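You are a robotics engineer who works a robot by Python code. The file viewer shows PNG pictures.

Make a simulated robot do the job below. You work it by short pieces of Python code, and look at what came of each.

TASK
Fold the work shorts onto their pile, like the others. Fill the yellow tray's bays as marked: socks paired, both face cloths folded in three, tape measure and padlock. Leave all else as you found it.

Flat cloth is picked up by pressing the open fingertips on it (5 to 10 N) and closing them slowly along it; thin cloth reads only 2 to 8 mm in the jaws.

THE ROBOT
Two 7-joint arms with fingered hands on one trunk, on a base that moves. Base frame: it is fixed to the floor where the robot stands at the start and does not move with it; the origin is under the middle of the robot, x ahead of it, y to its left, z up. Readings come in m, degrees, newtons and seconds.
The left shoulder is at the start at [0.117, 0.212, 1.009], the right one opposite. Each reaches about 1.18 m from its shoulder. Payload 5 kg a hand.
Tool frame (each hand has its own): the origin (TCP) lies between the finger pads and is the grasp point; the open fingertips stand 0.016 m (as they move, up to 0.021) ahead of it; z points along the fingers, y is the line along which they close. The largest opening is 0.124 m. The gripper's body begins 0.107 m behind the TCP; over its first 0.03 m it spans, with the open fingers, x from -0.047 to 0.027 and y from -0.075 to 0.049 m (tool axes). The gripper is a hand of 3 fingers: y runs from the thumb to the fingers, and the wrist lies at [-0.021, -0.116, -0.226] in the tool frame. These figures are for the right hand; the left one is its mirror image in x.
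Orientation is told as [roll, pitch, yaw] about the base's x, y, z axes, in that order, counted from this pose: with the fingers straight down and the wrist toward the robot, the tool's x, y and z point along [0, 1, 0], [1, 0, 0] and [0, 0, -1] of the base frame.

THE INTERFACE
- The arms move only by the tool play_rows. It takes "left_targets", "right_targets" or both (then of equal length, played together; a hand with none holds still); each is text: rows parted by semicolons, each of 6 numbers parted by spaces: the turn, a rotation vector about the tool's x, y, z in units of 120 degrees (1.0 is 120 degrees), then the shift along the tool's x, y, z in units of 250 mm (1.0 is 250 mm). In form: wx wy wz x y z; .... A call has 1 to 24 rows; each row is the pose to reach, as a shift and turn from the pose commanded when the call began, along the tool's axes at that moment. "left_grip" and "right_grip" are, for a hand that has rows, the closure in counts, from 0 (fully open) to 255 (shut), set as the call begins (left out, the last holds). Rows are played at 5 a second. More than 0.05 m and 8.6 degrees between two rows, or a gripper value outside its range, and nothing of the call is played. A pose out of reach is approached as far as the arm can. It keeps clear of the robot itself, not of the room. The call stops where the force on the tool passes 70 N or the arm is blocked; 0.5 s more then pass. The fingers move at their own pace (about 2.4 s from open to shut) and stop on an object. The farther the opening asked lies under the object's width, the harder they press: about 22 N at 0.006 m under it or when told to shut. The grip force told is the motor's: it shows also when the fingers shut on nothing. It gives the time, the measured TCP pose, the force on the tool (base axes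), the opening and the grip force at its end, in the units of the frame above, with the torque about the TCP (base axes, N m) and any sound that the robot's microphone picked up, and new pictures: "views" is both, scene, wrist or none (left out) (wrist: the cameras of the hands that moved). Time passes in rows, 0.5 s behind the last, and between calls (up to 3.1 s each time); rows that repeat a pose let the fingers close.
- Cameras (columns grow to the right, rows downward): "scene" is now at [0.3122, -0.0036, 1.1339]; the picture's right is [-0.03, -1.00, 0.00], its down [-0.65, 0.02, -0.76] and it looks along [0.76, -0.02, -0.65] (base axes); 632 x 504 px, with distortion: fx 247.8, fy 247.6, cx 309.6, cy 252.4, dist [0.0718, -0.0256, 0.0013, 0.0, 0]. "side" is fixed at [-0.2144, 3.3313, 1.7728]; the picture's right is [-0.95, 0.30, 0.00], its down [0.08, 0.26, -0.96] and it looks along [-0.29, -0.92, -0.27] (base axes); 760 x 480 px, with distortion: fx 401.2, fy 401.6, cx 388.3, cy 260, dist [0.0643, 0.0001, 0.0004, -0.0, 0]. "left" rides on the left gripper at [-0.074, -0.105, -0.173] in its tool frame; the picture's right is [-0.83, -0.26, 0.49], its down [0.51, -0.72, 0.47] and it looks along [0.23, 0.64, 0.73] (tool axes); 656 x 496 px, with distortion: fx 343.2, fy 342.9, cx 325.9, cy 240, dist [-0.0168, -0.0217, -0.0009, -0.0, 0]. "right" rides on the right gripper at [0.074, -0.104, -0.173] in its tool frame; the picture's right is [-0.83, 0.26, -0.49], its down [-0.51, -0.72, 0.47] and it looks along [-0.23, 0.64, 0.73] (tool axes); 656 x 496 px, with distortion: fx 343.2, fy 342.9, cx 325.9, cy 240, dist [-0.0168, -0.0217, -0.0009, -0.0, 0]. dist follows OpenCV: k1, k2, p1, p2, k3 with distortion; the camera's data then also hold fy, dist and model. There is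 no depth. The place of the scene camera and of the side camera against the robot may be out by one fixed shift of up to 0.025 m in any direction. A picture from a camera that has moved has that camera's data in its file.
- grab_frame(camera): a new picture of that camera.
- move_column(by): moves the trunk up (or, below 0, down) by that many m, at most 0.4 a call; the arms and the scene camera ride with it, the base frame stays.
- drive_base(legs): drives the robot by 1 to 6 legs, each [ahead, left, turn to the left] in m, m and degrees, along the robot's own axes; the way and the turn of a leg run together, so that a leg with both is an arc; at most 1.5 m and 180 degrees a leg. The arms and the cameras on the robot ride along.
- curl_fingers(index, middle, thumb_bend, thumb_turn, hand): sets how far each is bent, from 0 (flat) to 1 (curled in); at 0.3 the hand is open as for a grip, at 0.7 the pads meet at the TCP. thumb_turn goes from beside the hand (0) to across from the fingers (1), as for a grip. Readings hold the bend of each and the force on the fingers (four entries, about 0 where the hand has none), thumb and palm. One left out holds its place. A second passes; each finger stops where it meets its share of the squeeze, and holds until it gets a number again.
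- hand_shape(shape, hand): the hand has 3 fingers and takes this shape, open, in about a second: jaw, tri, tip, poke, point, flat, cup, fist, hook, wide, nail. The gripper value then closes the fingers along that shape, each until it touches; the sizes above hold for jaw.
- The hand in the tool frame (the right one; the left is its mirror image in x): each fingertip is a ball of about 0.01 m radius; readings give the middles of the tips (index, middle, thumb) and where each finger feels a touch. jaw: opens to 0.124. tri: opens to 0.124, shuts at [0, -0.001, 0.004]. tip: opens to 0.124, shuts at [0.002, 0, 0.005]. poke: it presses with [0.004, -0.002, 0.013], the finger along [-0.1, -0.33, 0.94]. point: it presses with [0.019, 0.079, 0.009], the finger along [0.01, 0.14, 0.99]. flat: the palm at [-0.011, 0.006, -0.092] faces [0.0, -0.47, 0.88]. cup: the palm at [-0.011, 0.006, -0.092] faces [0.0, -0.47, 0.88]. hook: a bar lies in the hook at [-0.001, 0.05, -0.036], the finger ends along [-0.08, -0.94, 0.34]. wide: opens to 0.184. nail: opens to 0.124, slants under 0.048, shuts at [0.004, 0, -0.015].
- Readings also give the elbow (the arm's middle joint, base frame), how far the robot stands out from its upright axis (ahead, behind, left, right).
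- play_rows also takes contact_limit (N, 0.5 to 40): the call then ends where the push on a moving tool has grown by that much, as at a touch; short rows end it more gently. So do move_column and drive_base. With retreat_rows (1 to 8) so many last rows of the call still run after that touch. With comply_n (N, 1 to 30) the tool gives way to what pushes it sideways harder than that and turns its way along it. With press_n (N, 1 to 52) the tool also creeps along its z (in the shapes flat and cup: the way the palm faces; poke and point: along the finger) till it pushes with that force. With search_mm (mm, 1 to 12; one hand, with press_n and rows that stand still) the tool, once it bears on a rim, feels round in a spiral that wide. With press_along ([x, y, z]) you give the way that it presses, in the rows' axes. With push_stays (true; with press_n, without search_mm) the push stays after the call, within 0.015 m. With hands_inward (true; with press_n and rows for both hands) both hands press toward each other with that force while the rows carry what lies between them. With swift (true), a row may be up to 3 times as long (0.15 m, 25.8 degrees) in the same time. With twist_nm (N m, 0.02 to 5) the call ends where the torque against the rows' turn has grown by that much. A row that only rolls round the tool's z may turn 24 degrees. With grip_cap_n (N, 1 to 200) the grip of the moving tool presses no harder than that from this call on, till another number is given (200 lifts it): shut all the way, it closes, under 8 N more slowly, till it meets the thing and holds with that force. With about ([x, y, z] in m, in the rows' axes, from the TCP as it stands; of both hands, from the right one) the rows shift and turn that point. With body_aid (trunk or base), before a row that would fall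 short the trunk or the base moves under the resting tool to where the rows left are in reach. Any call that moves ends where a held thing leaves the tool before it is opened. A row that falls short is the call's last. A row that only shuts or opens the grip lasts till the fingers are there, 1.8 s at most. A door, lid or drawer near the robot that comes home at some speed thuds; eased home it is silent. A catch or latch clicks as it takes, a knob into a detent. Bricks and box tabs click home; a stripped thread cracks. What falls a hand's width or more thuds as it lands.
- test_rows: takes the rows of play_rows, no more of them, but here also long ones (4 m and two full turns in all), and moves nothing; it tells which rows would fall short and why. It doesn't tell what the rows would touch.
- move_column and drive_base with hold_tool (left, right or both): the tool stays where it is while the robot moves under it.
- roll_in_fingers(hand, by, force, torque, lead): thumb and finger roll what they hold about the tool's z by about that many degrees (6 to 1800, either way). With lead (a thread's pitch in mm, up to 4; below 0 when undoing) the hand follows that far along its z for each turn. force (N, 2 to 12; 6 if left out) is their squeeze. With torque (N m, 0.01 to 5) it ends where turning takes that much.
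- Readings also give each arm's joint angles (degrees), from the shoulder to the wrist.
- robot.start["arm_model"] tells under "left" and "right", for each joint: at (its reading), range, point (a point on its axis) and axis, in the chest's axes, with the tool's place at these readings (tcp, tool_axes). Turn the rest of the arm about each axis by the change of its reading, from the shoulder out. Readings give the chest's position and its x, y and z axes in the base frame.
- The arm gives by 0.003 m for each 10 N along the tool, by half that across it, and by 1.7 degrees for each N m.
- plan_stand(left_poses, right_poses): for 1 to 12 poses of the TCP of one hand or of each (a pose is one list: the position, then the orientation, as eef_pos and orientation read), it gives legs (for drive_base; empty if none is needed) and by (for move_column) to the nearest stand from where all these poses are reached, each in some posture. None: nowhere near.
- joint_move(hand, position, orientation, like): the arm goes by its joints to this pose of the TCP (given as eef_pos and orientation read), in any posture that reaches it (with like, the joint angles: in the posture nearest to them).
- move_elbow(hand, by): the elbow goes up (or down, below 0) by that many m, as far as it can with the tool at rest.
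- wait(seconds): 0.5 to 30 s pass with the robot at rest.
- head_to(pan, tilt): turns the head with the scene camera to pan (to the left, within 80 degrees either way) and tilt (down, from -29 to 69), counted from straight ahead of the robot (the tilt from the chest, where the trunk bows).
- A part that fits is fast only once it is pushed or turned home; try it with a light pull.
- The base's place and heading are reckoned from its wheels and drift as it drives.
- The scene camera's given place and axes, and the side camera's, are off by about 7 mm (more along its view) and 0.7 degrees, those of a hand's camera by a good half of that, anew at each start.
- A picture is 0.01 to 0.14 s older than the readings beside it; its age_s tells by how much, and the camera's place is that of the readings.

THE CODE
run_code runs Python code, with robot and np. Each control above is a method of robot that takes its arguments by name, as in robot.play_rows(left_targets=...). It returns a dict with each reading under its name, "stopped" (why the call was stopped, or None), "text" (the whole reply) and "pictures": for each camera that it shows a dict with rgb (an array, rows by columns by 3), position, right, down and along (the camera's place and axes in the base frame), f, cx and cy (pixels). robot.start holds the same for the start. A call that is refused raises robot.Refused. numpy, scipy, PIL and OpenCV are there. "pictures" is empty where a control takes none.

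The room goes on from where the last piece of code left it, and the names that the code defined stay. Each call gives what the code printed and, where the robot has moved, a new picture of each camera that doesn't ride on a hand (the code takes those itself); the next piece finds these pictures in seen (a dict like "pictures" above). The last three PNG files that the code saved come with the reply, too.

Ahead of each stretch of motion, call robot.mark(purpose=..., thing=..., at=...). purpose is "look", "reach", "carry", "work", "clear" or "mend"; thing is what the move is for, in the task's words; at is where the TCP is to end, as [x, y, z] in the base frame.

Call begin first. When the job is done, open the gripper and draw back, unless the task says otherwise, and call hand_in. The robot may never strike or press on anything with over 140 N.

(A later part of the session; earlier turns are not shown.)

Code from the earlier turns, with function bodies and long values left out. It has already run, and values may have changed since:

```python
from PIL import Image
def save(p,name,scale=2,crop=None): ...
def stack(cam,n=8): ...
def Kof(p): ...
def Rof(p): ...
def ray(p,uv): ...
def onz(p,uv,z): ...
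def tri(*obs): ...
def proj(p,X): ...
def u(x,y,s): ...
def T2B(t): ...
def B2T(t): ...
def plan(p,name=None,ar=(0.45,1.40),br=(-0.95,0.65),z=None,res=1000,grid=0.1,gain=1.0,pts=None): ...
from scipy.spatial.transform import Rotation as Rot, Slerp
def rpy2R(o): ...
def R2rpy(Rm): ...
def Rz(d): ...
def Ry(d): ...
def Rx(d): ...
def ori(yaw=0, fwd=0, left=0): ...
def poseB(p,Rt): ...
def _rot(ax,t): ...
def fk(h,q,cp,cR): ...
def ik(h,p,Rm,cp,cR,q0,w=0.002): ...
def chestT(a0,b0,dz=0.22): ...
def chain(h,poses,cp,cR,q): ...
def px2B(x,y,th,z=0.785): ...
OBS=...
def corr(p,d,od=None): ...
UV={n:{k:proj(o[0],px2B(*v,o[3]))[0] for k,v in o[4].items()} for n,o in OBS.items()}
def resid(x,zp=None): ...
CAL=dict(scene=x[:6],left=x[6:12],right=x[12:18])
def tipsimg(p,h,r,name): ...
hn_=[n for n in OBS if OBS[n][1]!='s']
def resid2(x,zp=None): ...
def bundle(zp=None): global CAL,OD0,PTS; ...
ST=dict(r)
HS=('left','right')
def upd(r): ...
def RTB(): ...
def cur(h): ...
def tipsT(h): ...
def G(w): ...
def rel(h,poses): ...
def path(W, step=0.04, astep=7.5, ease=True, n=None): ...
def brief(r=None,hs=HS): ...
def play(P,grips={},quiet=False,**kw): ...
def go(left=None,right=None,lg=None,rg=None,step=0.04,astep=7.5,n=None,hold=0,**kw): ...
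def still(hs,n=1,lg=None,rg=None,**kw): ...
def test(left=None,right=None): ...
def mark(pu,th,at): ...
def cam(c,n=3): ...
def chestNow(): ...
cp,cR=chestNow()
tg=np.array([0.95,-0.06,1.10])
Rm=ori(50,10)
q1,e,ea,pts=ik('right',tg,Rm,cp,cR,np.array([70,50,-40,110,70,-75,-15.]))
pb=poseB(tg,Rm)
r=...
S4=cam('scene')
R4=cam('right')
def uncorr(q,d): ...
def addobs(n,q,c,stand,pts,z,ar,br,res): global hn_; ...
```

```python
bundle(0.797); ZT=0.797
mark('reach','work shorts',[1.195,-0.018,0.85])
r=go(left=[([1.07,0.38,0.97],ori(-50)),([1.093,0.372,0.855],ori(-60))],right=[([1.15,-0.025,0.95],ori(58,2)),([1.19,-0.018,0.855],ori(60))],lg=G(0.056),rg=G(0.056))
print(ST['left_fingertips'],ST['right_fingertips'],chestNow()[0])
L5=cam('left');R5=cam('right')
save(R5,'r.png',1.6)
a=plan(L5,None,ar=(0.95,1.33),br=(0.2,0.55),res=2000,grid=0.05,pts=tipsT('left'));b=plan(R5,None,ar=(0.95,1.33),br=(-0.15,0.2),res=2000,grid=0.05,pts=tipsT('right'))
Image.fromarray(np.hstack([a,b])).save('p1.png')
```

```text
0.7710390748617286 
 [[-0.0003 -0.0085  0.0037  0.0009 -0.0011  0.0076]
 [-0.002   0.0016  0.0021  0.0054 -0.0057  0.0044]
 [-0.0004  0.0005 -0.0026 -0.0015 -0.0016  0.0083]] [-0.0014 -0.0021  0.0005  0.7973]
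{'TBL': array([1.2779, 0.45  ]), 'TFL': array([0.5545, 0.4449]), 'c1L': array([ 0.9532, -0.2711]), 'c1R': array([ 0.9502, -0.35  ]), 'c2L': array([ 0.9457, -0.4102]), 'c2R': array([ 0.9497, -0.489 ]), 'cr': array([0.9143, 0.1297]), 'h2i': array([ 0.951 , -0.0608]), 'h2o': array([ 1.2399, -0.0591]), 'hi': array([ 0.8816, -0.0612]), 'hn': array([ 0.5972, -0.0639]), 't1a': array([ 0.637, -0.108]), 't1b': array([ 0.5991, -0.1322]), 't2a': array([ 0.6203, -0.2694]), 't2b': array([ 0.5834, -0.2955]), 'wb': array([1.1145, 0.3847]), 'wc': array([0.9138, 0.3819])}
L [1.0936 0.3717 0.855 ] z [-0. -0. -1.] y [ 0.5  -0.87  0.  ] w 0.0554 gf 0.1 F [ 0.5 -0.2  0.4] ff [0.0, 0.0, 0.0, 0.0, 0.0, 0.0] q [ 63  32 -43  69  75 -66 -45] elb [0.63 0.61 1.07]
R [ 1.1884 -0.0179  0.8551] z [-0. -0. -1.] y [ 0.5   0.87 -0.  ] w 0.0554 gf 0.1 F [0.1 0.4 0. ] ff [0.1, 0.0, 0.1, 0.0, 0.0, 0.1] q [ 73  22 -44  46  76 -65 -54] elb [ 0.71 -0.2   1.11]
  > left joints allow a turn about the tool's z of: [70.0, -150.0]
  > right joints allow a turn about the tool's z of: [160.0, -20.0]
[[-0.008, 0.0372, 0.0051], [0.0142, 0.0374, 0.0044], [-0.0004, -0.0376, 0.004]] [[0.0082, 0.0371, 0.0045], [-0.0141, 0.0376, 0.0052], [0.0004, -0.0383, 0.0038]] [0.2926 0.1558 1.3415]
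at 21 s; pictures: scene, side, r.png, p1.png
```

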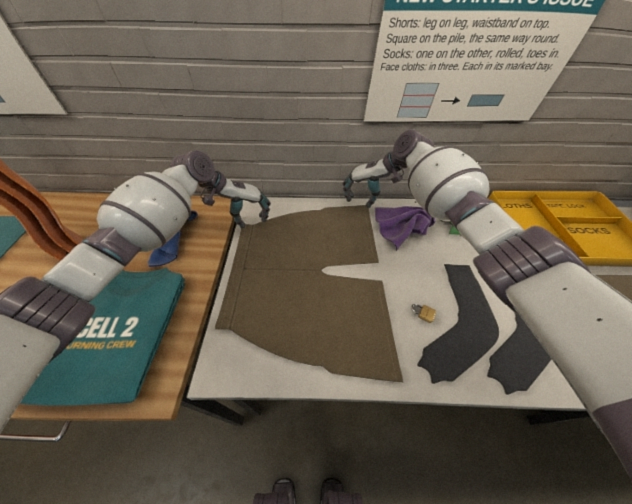

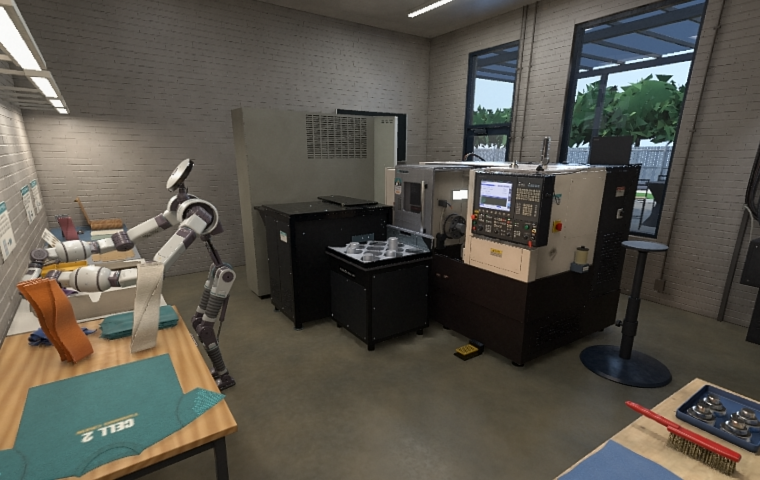

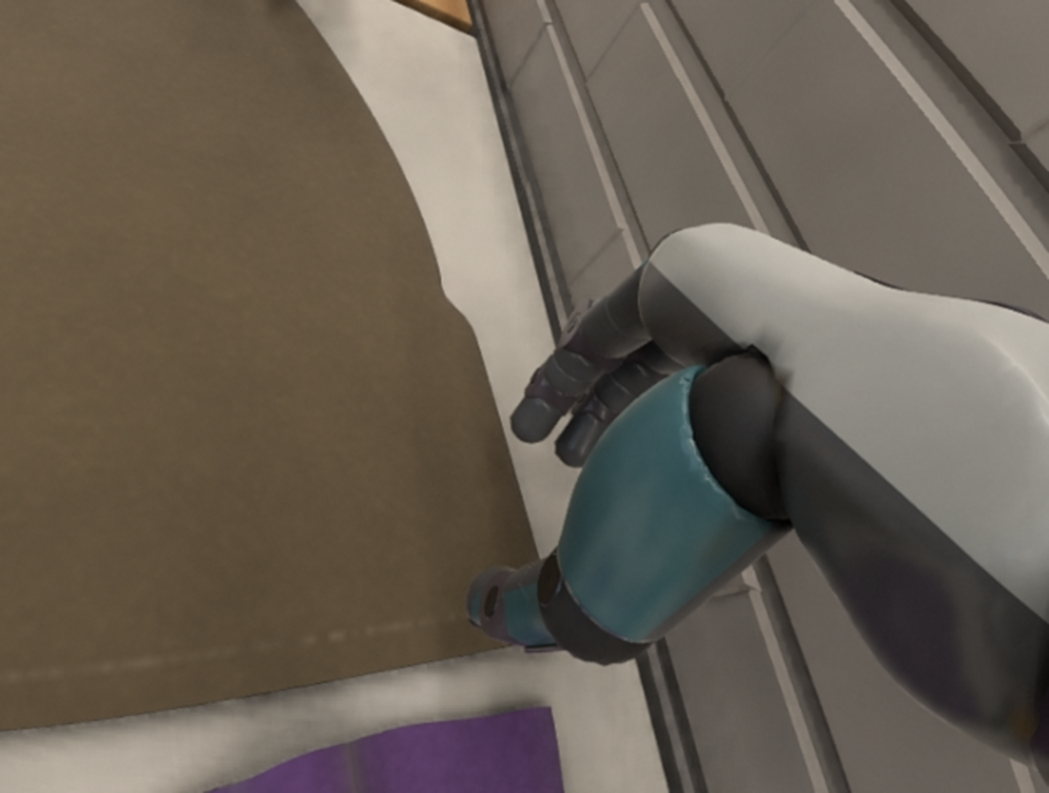

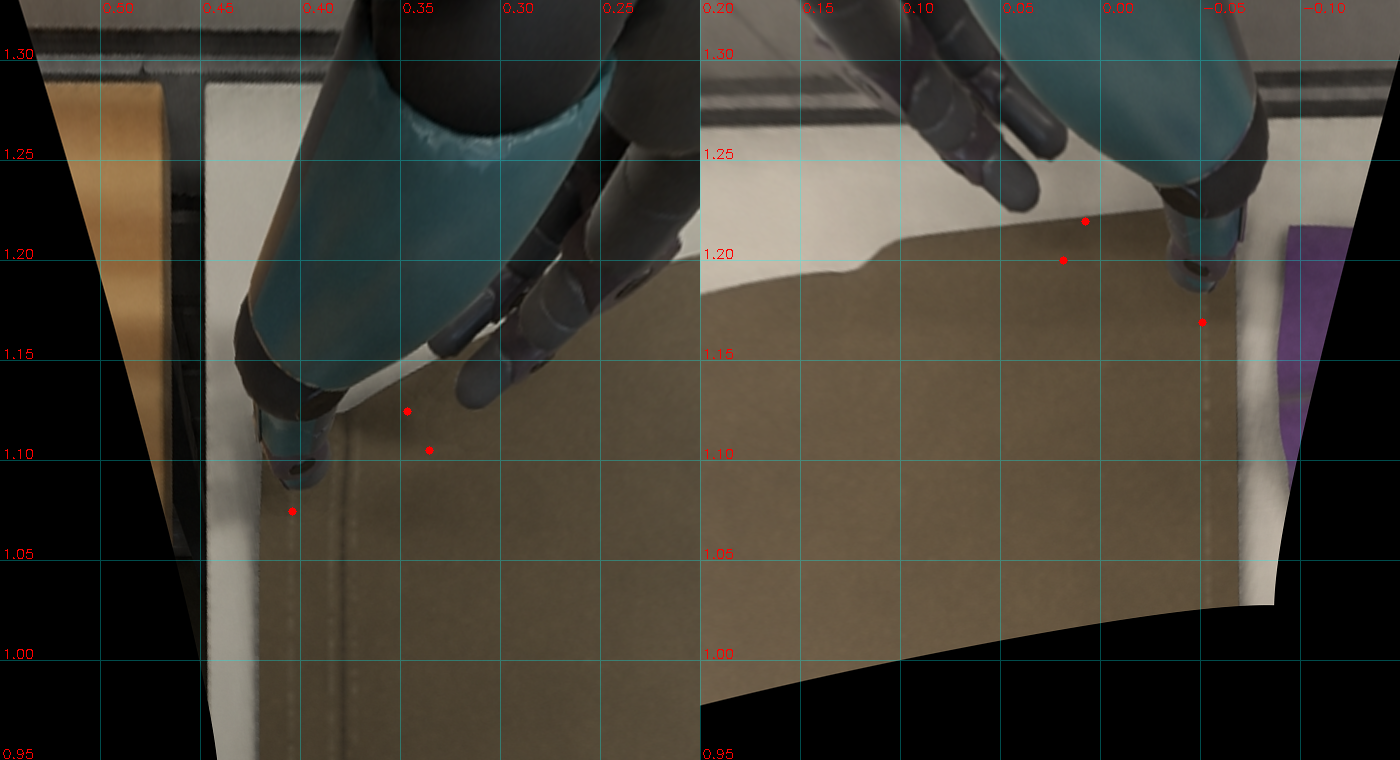

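```python
mark('reach','work shorts',[1.19,-0.027,0.818])
r=go(left=[([1.10,0.374,0.828],ori(-60))],right=[([1.19,-0.027,0.828],ori(60))],step=0.015,quiet=True)
r=still(HS,8,press_n=6)
print(ST['left_fingertips'],ST['right_fingertips'])
def wrists(name='w.png',hs=HS,s=1.2):
    ims=[robot.grab_frame(camera=h)['pictures'][h]['rgb'] for h in hs]
    save(np.hstack(ims),name,s)
wrists()
```

```text
L [1.1001 0.3739 0.8224] z [ 0.  0. -1.] y [ 0.5  -0.87  0.  ] w 0.0558 gf 0.2 F [ 1.  -0.8  6.1] ff [0.0, 0.0, 0.1, 0.1, 0.0, 0.1] q [ 63  30 -43  65  75 -65 -48] elb [0.63 0.59 1.06]
R [ 1.1903 -0.0263  0.8115] z [-0.  0. -1.] y [ 0.5   0.87 -0.  ] w 0.0558 gf 0.1 F [-0.   0.6  5.2] ff [0.0, 0.0, 0.0, 0.0, 0.0, 0.0] q [ 73  19 -43  38  77 -63 -60] elb [ 0.72 -0.18  1.11]
  > left_mean force: [0.77, -0.09, 3.67]
  > right_mean force: [0.25, 0.36, 1.02]
  > left joints allow a turn about the tool's z of: [60.0, -200.0]
  > right joints allow a turn about the tool's z of: [150.0, -10.0]
[[-0.008, 0.0372, 0.0051], [0.0142, 0.0374, 0.0044], [-0.0004, -0.0376, 0.004]] [[0.0082, 0.0371, 0.0045], [-0.0141, 0.0376, 0.0052], [0.0004, -0.039, 0.004]]
at 24 s; pictures: scene, side, w.png
```

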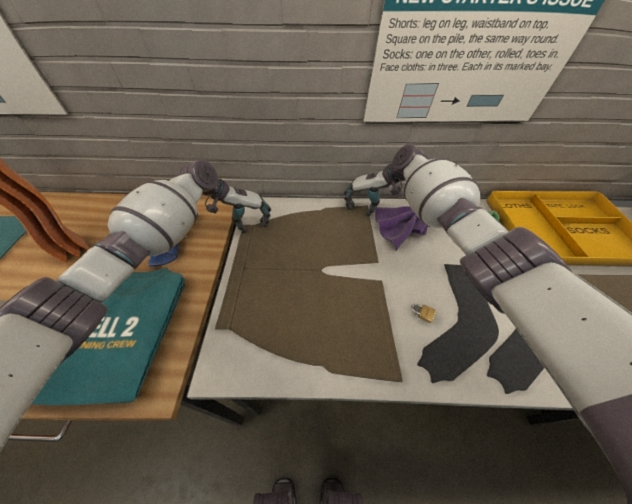

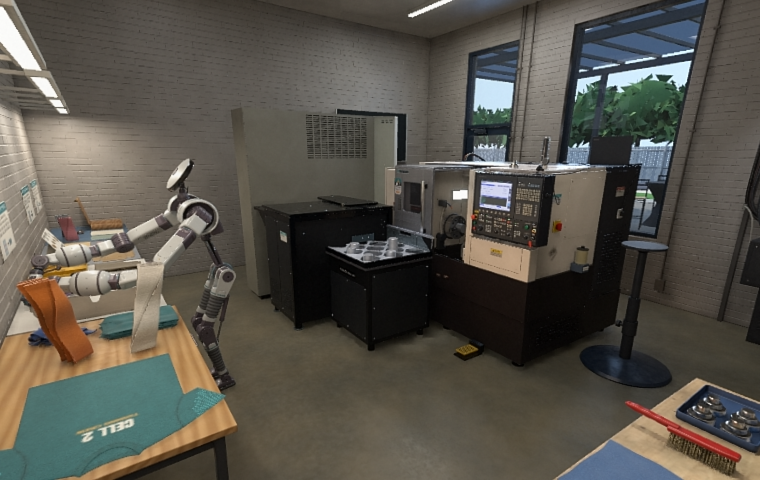

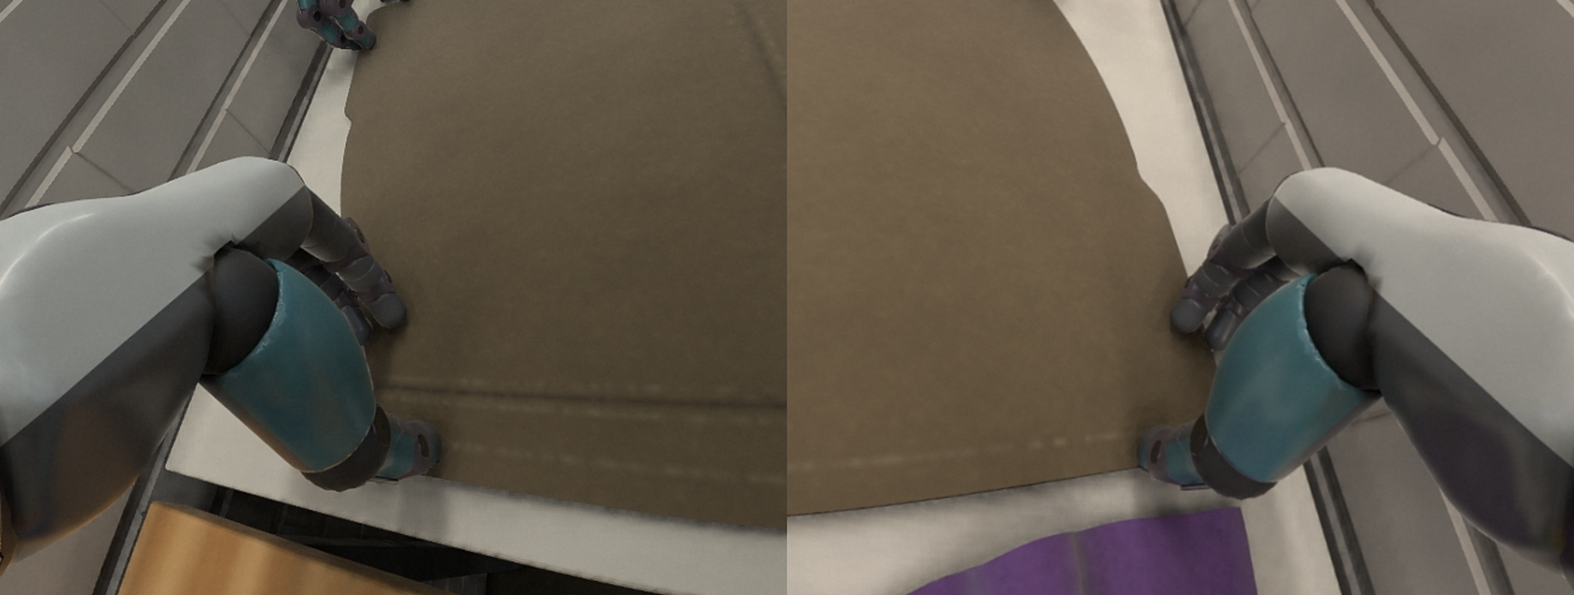

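```python
def pinch(hs,slide=0.0,n=6,hold=4,press=7,**kw):
    P={}
    for h in hs:
        p,Rm=cur(h); s=slide[h] if isinstance(slide,dict) else slide
        d=Rm[:,1].copy(); d[2]=0; d/=np.linalg.norm(d)
        P[h]=[(p+d*s*min(1,(i+1)/n),Rm) for i in range(n+hold)]
    return play(P,{h:255 for h in hs},press_n=press,**kw)
mark('work','work shorts',[1.2,-0.01,0.815])
r=pinch(HS,0.02)
print(ST['left_fingertips'],ST['right_fingertips'])
wrists()
```

```text
L [1.1101 0.3556 0.8234] z [ 0. -0. -1.] y [ 0.5  -0.87  0.  ] w 0.0 gf 19.0 F [ 0.2 -1.4  7.7] ff [0.0, 0.0, 0.0, 0.0, 0.0, 0.0] q [ 64  28 -43  63  74 -64 -48] elb [0.64 0.58 1.06]
R [ 1.1999 -0.0092  0.8121] z [ 0.  0. -1.] y [0.5  0.87 0.  ] w 0.0 gf 11.3 F [-1.   0.7  7.6] ff [0.0, 0.1, 0.0, 0.0, 0.0, 0.0] q [ 75  17 -43  34  76 -62 -62] elb [ 0.73 -0.16  1.12]
  > left_mean force: [-0.24, -0.36, 7.12]
  > right_mean force: [-0.6, -0.1, 6.4]
  > left joints allow a turn about the tool's z of: [50.0, -190.0]
  > right joints allow a turn about the tool's z of: [140.0, -10.0]
[[-0.0095, 0.005, 0.0063], [0.0146, 0.0057, 0.0061], [0.0007, -0.0167, 0.0056]] [[0.0085, 0.005, 0.0056], [-0.0156, 0.0039, 0.0059], [-0.0011, -0.0132, 0.0054]]
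at 27 s; pictures: scene, side, w.png
```

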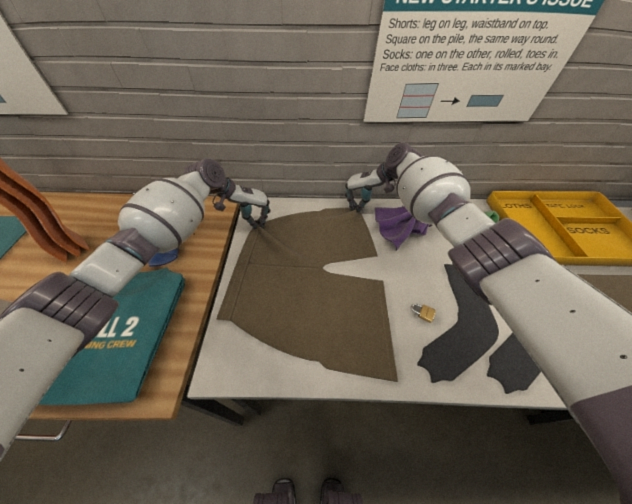

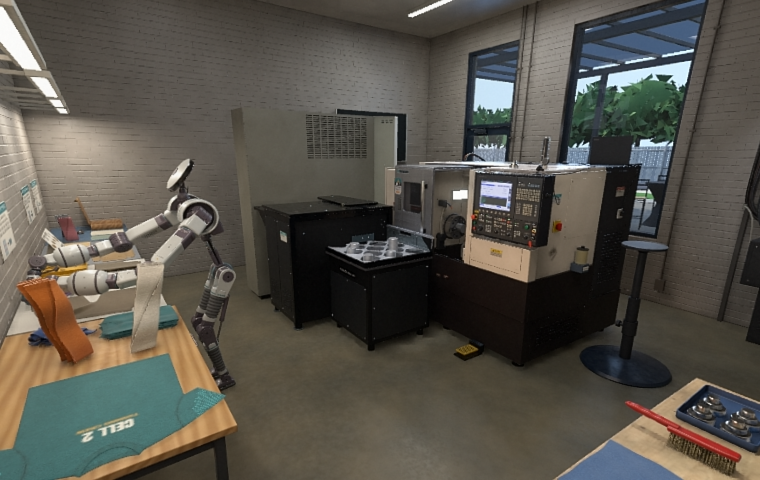

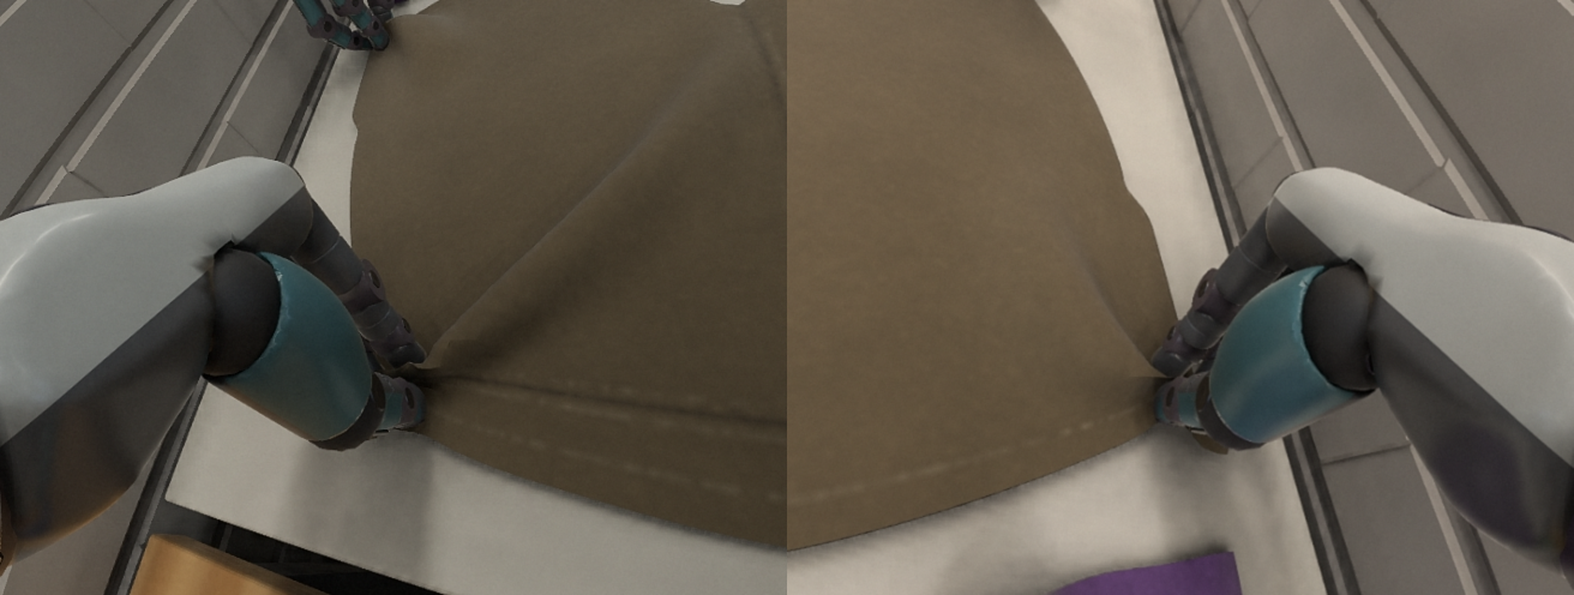

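```python
mark('work','work shorts',[1.0,-0.01,0.99])
r=go(left=[([1.095,0.356,0.85],ori(-60)),([1.04,0.356,0.905],ori(-60,6)),([0.97,0.356,0.95],ori(-62,14))],
     right=[([1.18,-0.009,0.845],ori(60)),([1.10,-0.009,0.925],ori(60,6)),([0.99,-0.009,1.01],ori(62,14))],step=0.025)
S=cam('scene'); plan(S,'p1.png',ar=(0.5,1.35),br=(-0.35,0.55),res=1200,grid=0.05); wrists()
save(stack('side',3),'side.png',6,(20,220,220,340))
```

```text
L [0.9701 0.3562 0.9453] z [ 0.24  0.   -0.97] y [ 0.46 -0.88  0.11] w 0.0 gf 22.3 F [ 0.3 -0.8  0. ] ff [0.1, 0.1, 0.1, 0.1, 0.0, 0.0] q [ 50  47 -37 106  67 -60 -30] elb [0.52 0.71 1.07]
R [ 0.9908 -0.0095  1.0058] z [ 0.24 -0.   -0.97] y [0.46 0.88 0.11] w 0.0 gf 21.7 F [ 0.   0.7 -0.2] ff [0.1, 0.0, 0.0, 0.0, 0.0, 0.0] q [ 56  47 -38 108  67 -64 -24] elb [ 0.57 -0.38  1.09]
  > left joints allow a turn about the tool's z of: [170.0, -180.0]
  > right joints allow a turn about the tool's z of: [170.0, -170.0]
at 31 s; pictures: scene, side, p1.png, w.png, side.png
```

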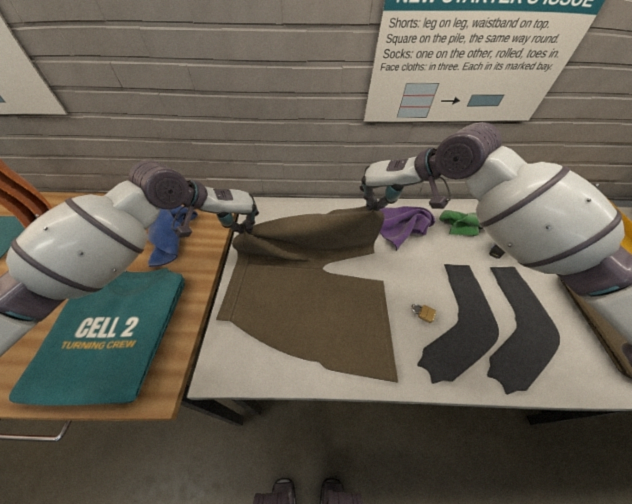

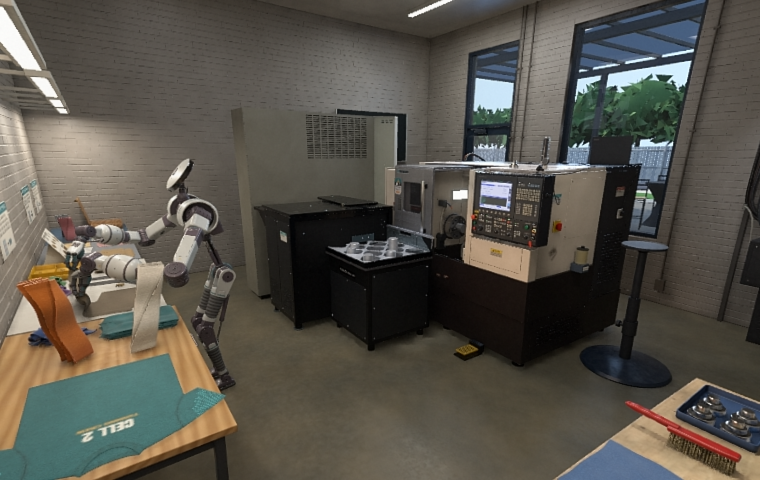

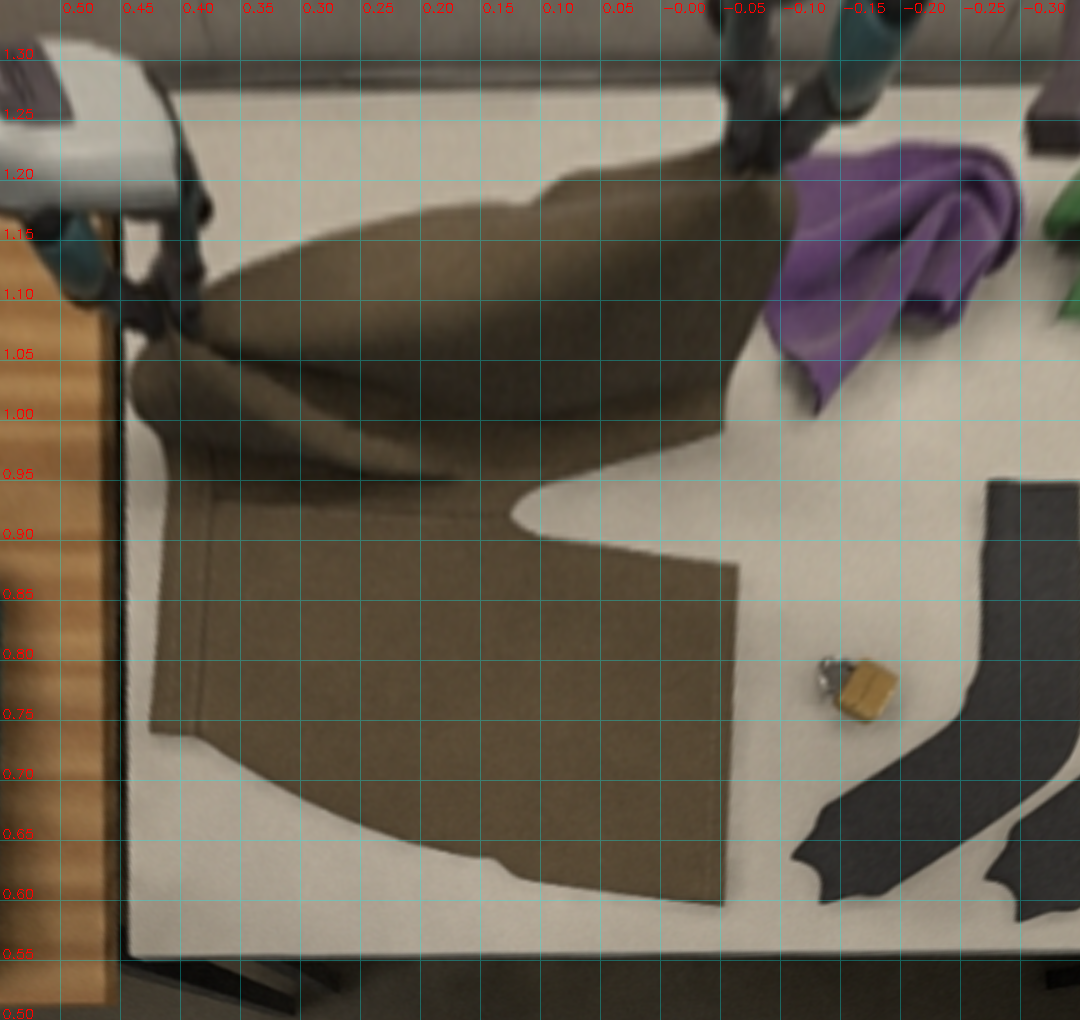

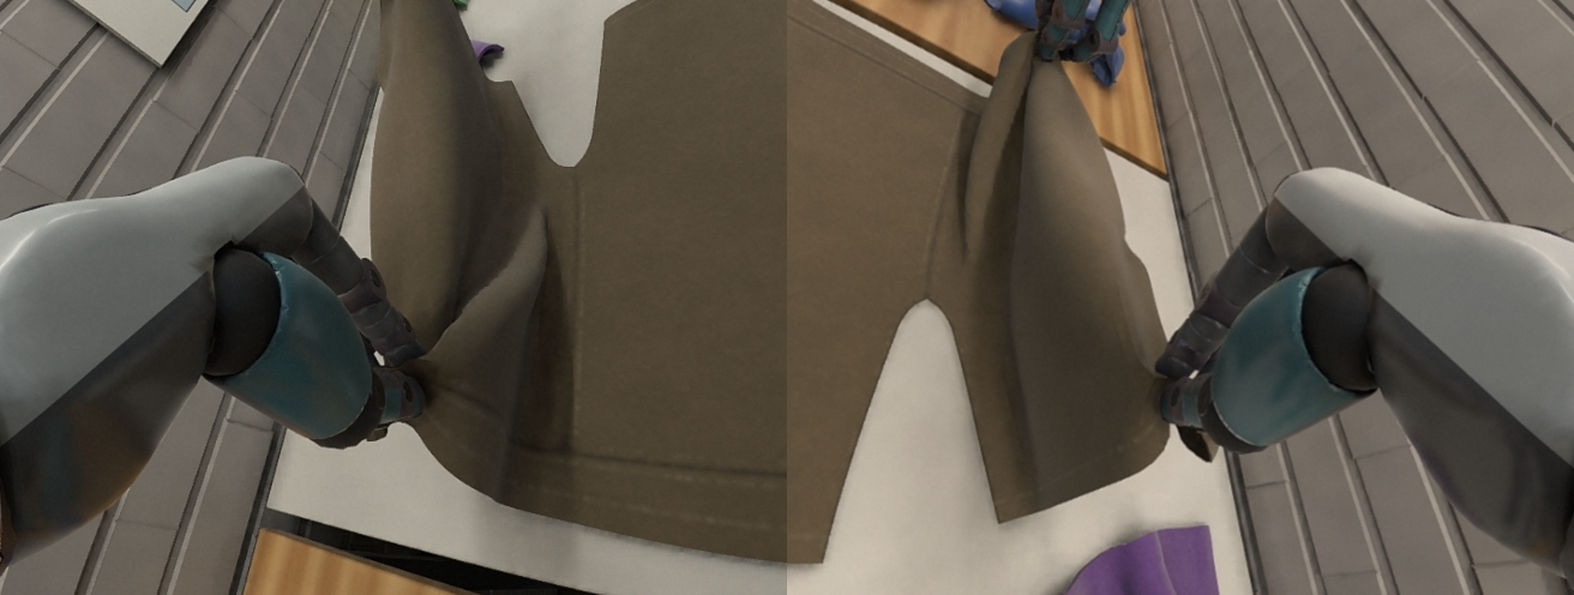

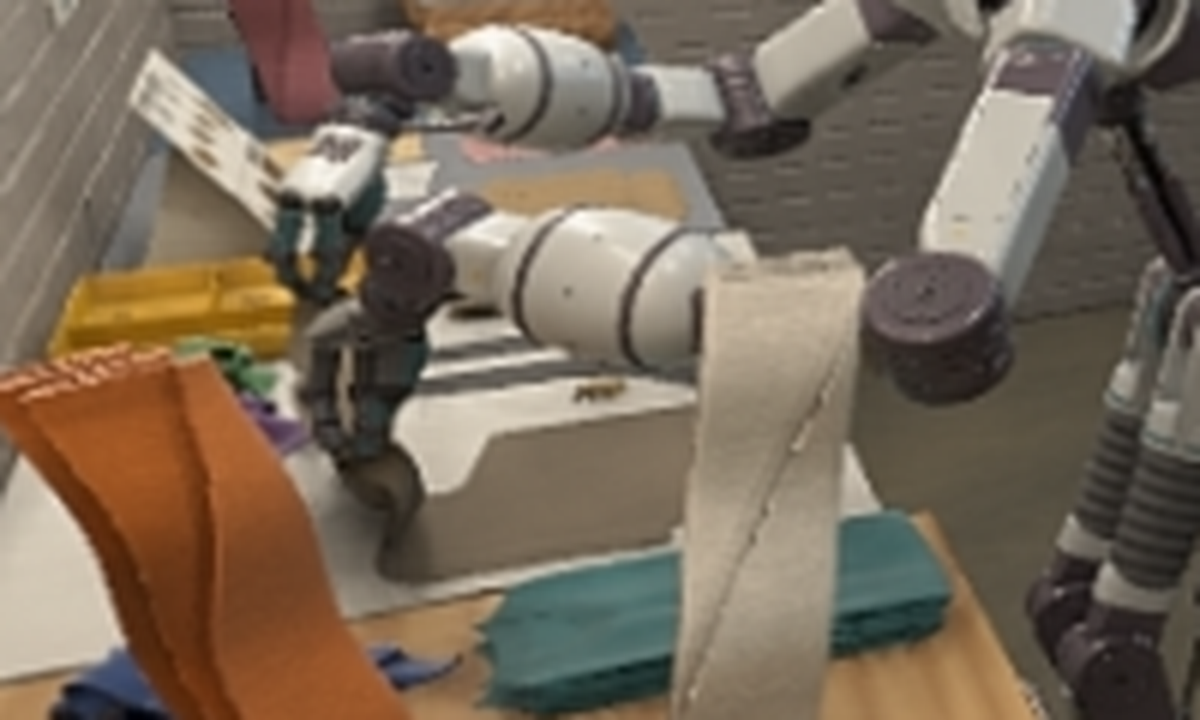

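```python
WL=[([0.91,0.358,0.975],ori(-62,35)),([0.84,0.362,0.94],ori(-62,50))]
WR=[([0.89,-0.005,1.07],ori(62,35)),([0.76,-0.002,0.99],ori(62,52))]
t=test(left=WL+[([0.77,0.365,0.85],ori(-62,55))],right=WR+[([0.65,0,0.85],ori(62,60))])
if 'short' not in t:
    mark('work','work shorts',[0.76,0,0.99])
    r=go(left=WL,right=WR,step=0.025,astep=5)
    S=cam('scene'); plan(S,'p1.png',ar=(0.5,1.35),br=(-0.35,0.55),res=1200,grid=0.05); wrists()
    save(stack('side',3),'side.png',6,(20,220,220,340))
```

```text
right hand would fall short: row 2, 3 (row 2: joint 4 at its end (1 is at the shoulder); short by 0.038 m and 4.0 degrees; another posture of the arm reaches the last pose; with body_aid the robot looks for a place from which the rows are in reach)
left fingertips at the last pose, as now bent (base frame): [[0.629, 0.573, 0.843], [0.635, 0.587, 0.861], [0.62, 0.592, 0.843]]
right fingertips at the last pose, as now bent (base frame): [[0.62, 0.201, 0.845], [0.632, 0.193, 0.862], [0.625, 0.184, 0.846]]
at 31 s; pictures: scene, side
```

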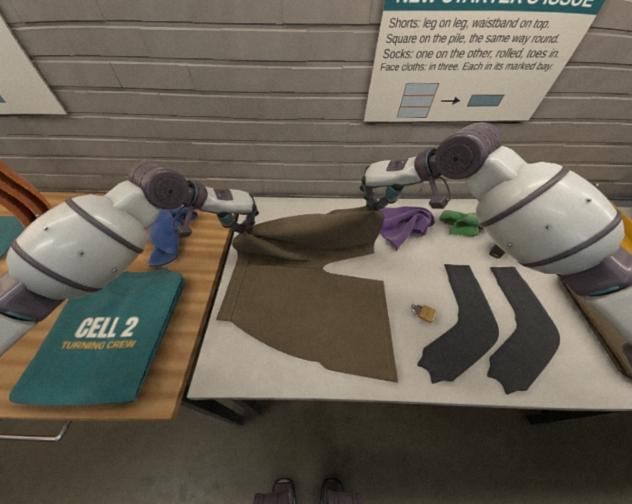

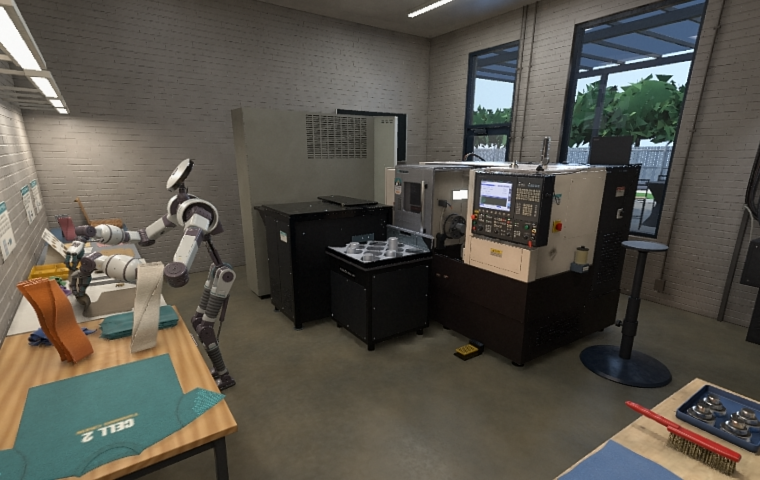

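```python
WL=[([0.92,0.358,0.975],ori(-62,35)),([0.85,0.362,0.93],ori(-62,52))]
WR=[([0.90,-0.005,1.06],ori(64,40)),([0.78,-0.002,0.94],ori(66,58))]
t=test(left=WL+[([0.81,0.365,0.89],ori(-62,55)),([0.77,0.365,0.85],ori(-62,55))],right=WR+[([0.72,0,0.89],ori(66,60)),([0.65,0,0.85],ori(66,60))])
if 'short' not in t:
    mark('work','work shorts',[0.78,0,0.94])
    r=go(left=WL,right=WR,step=0.025,astep=5)
    S=cam('scene'); plan(S,'p1.png',ar=(0.5,1.35),br=(-0.35,0.55),res=1200,grid=0.05); wrists()
    save(stack('side',3),'side.png',6,(20,220,220,340))
```

```text
every row is in reach
left fingertips at the last pose, as now bent (base frame): [[0.629, 0.573, 0.843], [0.635, 0.587, 0.861], [0.62, 0.592, 0.843]]
right fingertips at the last pose, as now bent (base frame): [[0.62, 0.201, 0.845], [0.632, 0.194, 0.862], [0.626, 0.184, 0.847]]
L [0.8512 0.3623 0.9302] z [ 0.79 -0.   -0.62] y [ 0.29 -0.88  0.37] w 0.0 gf 22.0 F [ 0.2 -0.4 -0.9] ff [0.1, 0.0, 0.0, 0.1, 0.1, 0.1] q [  9  53 -20 129  26 -21 -27] elb [0.3  0.74 1.04]
R [ 0.7808 -0.0018  0.9399] z [ 0.85  0.   -0.53] y [0.21 0.91 0.35] w 0.0 gf 21.6 F [0.8 0.9 0.1] ff [0.0, 0.0, 0.0, 0.0, 0.1, 0.0] q [ -3  51 -18 138   2 -20 -16] elb [ 0.25 -0.42  1.03]
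  > left joints allow a turn about the tool's z of: [230.0, -60.0]
  > right joints allow a turn about the tool's z of: [60.0, -200.0]
at 35 s; pictures: scene, side, p1.png, w.png, side.png
```

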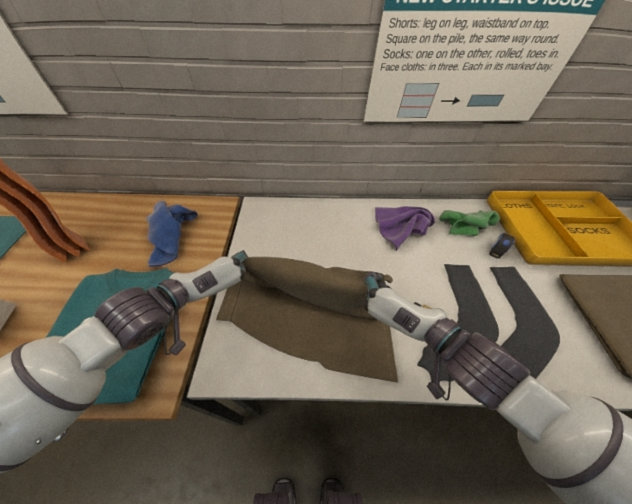

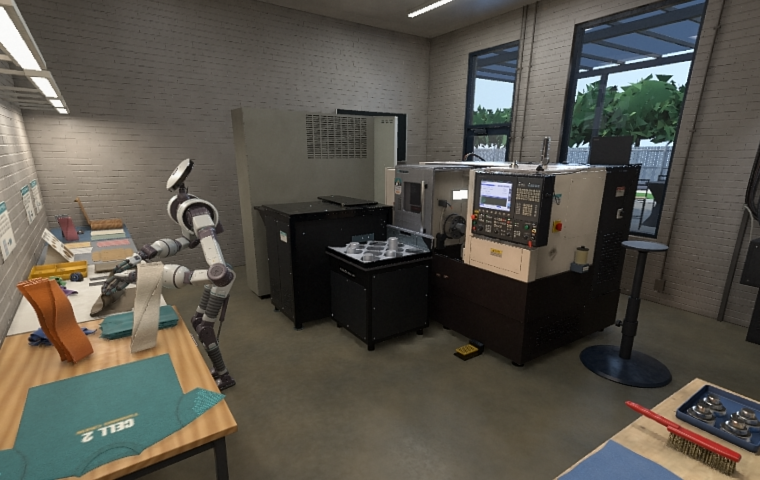

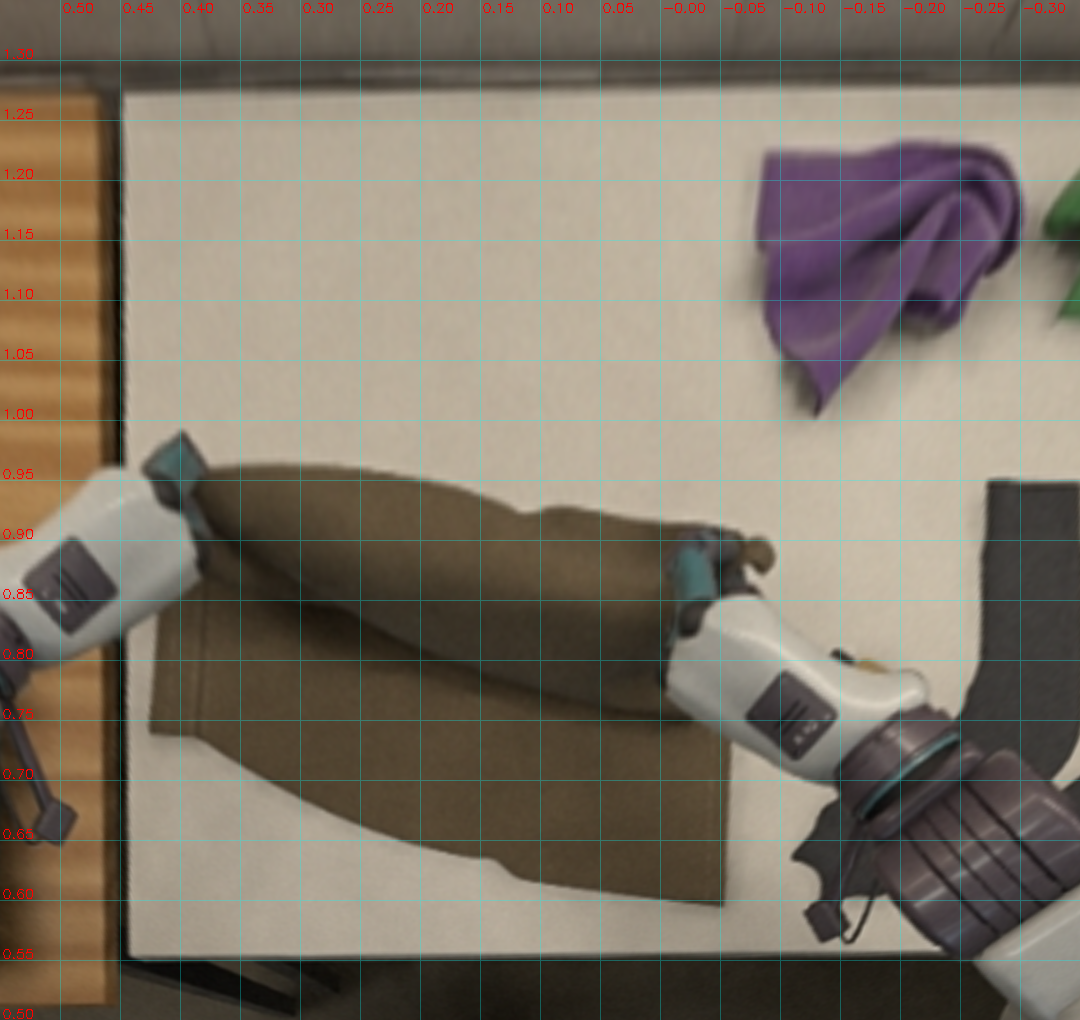

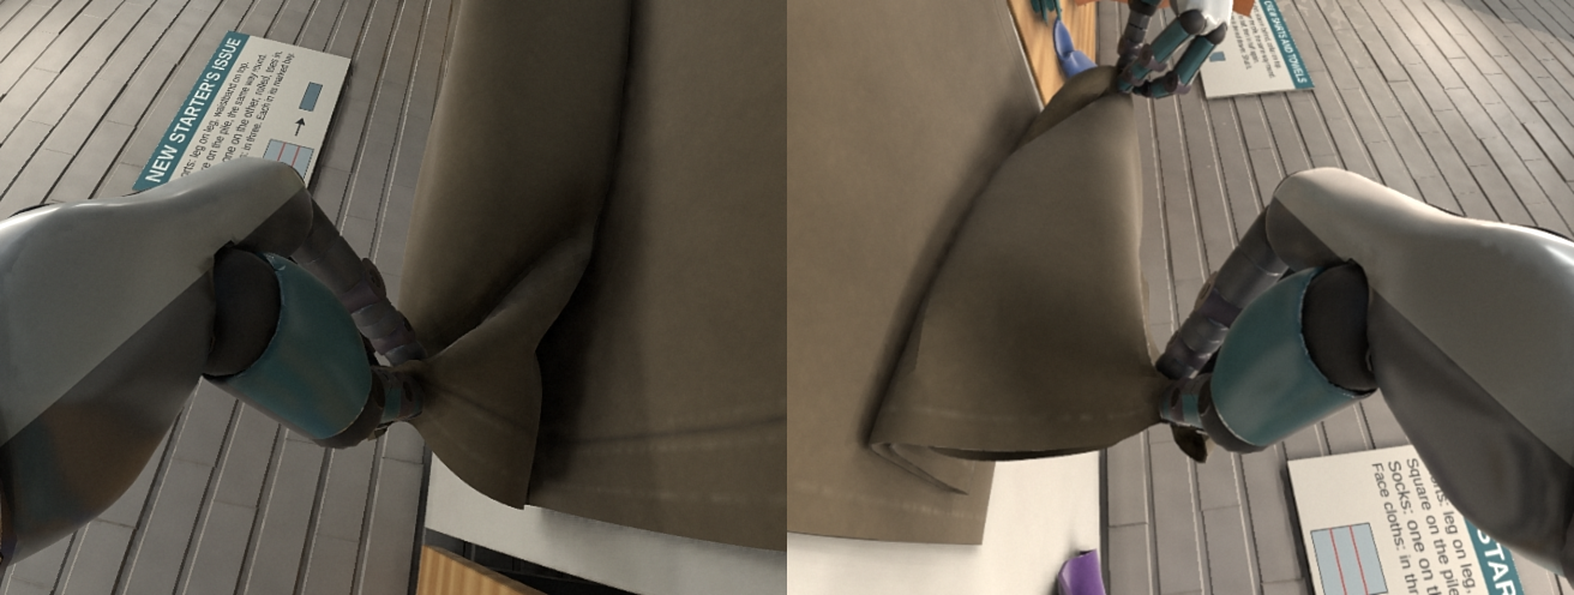

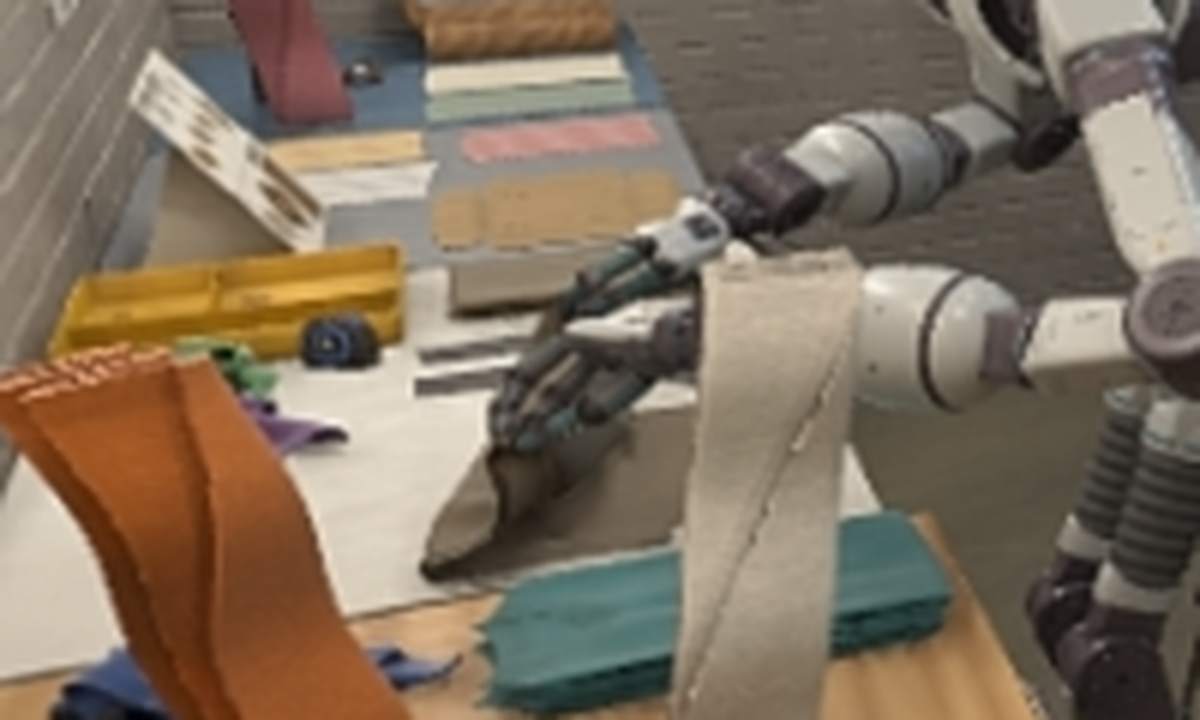

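```python
WL=[([0.81,0.367,0.895],ori(-64,58)),([0.775,0.370,0.858],ori(-66,60))]
WR=[([0.715,0.0,0.895],ori(68,64)),([0.655,0.002,0.858],ori(70,68))]
t=test(left=WL,right=WR)
def camT(h,p,Rm):
    c=np.array([0.074 if h=='right' else -0.074,-0.104,-0.173]); return np.array(p)+Rm@c
print(camT('left',*WL[-1]),camT('right',*WR[-1]))
if 'short' not in t:
    mark('work','work shorts',[0.655,0,0.858])
    r=go(left=WL,right=WR,step=0.025,astep=5)
    S=cam('scene'); plan(S,'p1.png',ar=(0.5,1.1),br=(-0.25,0.55),res=1500,grid=0.05); wrists()
    save(stack('side',3),'side.png',8,(60,250,220,340))
```

```text
every row is in reach
left fingertips at the last pose, as now bent (base frame): [[0.631, 0.578, 0.849], [0.637, 0.592, 0.87], [0.624, 0.598, 0.851]]
right fingertips at the last pose, as now bent (base frame): [[0.625, 0.204, 0.852], [0.634, 0.198, 0.871], [0.63, 0.187, 0.855]]
[0.5702 0.4349 0.8493] [ 0.4552 -0.0704  0.8254]
L [0.7735 0.3699 0.8583] z [ 0.87 -0.   -0.5 ] y [ 0.2  -0.91  0.36] w 0.0 gf 22.1 F [-0.7 -3.3 -0.7] ff [0.0, 0.0, 0.0, 0.0, 0.1, 0.0] q [ -9  49 -16 126  14  -4 -34] elb [0.2  0.72 1.03]
R [0.6539 0.0037 0.8583] z [ 0.93 -0.   -0.37] y [0.13 0.94 0.32] w 0.0 gf 22.0 F [ 2.   4.2 -0.3] ff [0.0, 0.0, 0.0, 0.1, 0.1, 0.0] q [-29  35 -11 133 -17   5 -29] elb [ 0.07 -0.33  1.03]
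  > left joints allow a turn about the tool's z of: [180.0, -70.0]
  > right joints allow a turn about the tool's z of: [60.0, -50.0]
at 37 s; pictures: scene, side, p1.png, w.png, side.png
```

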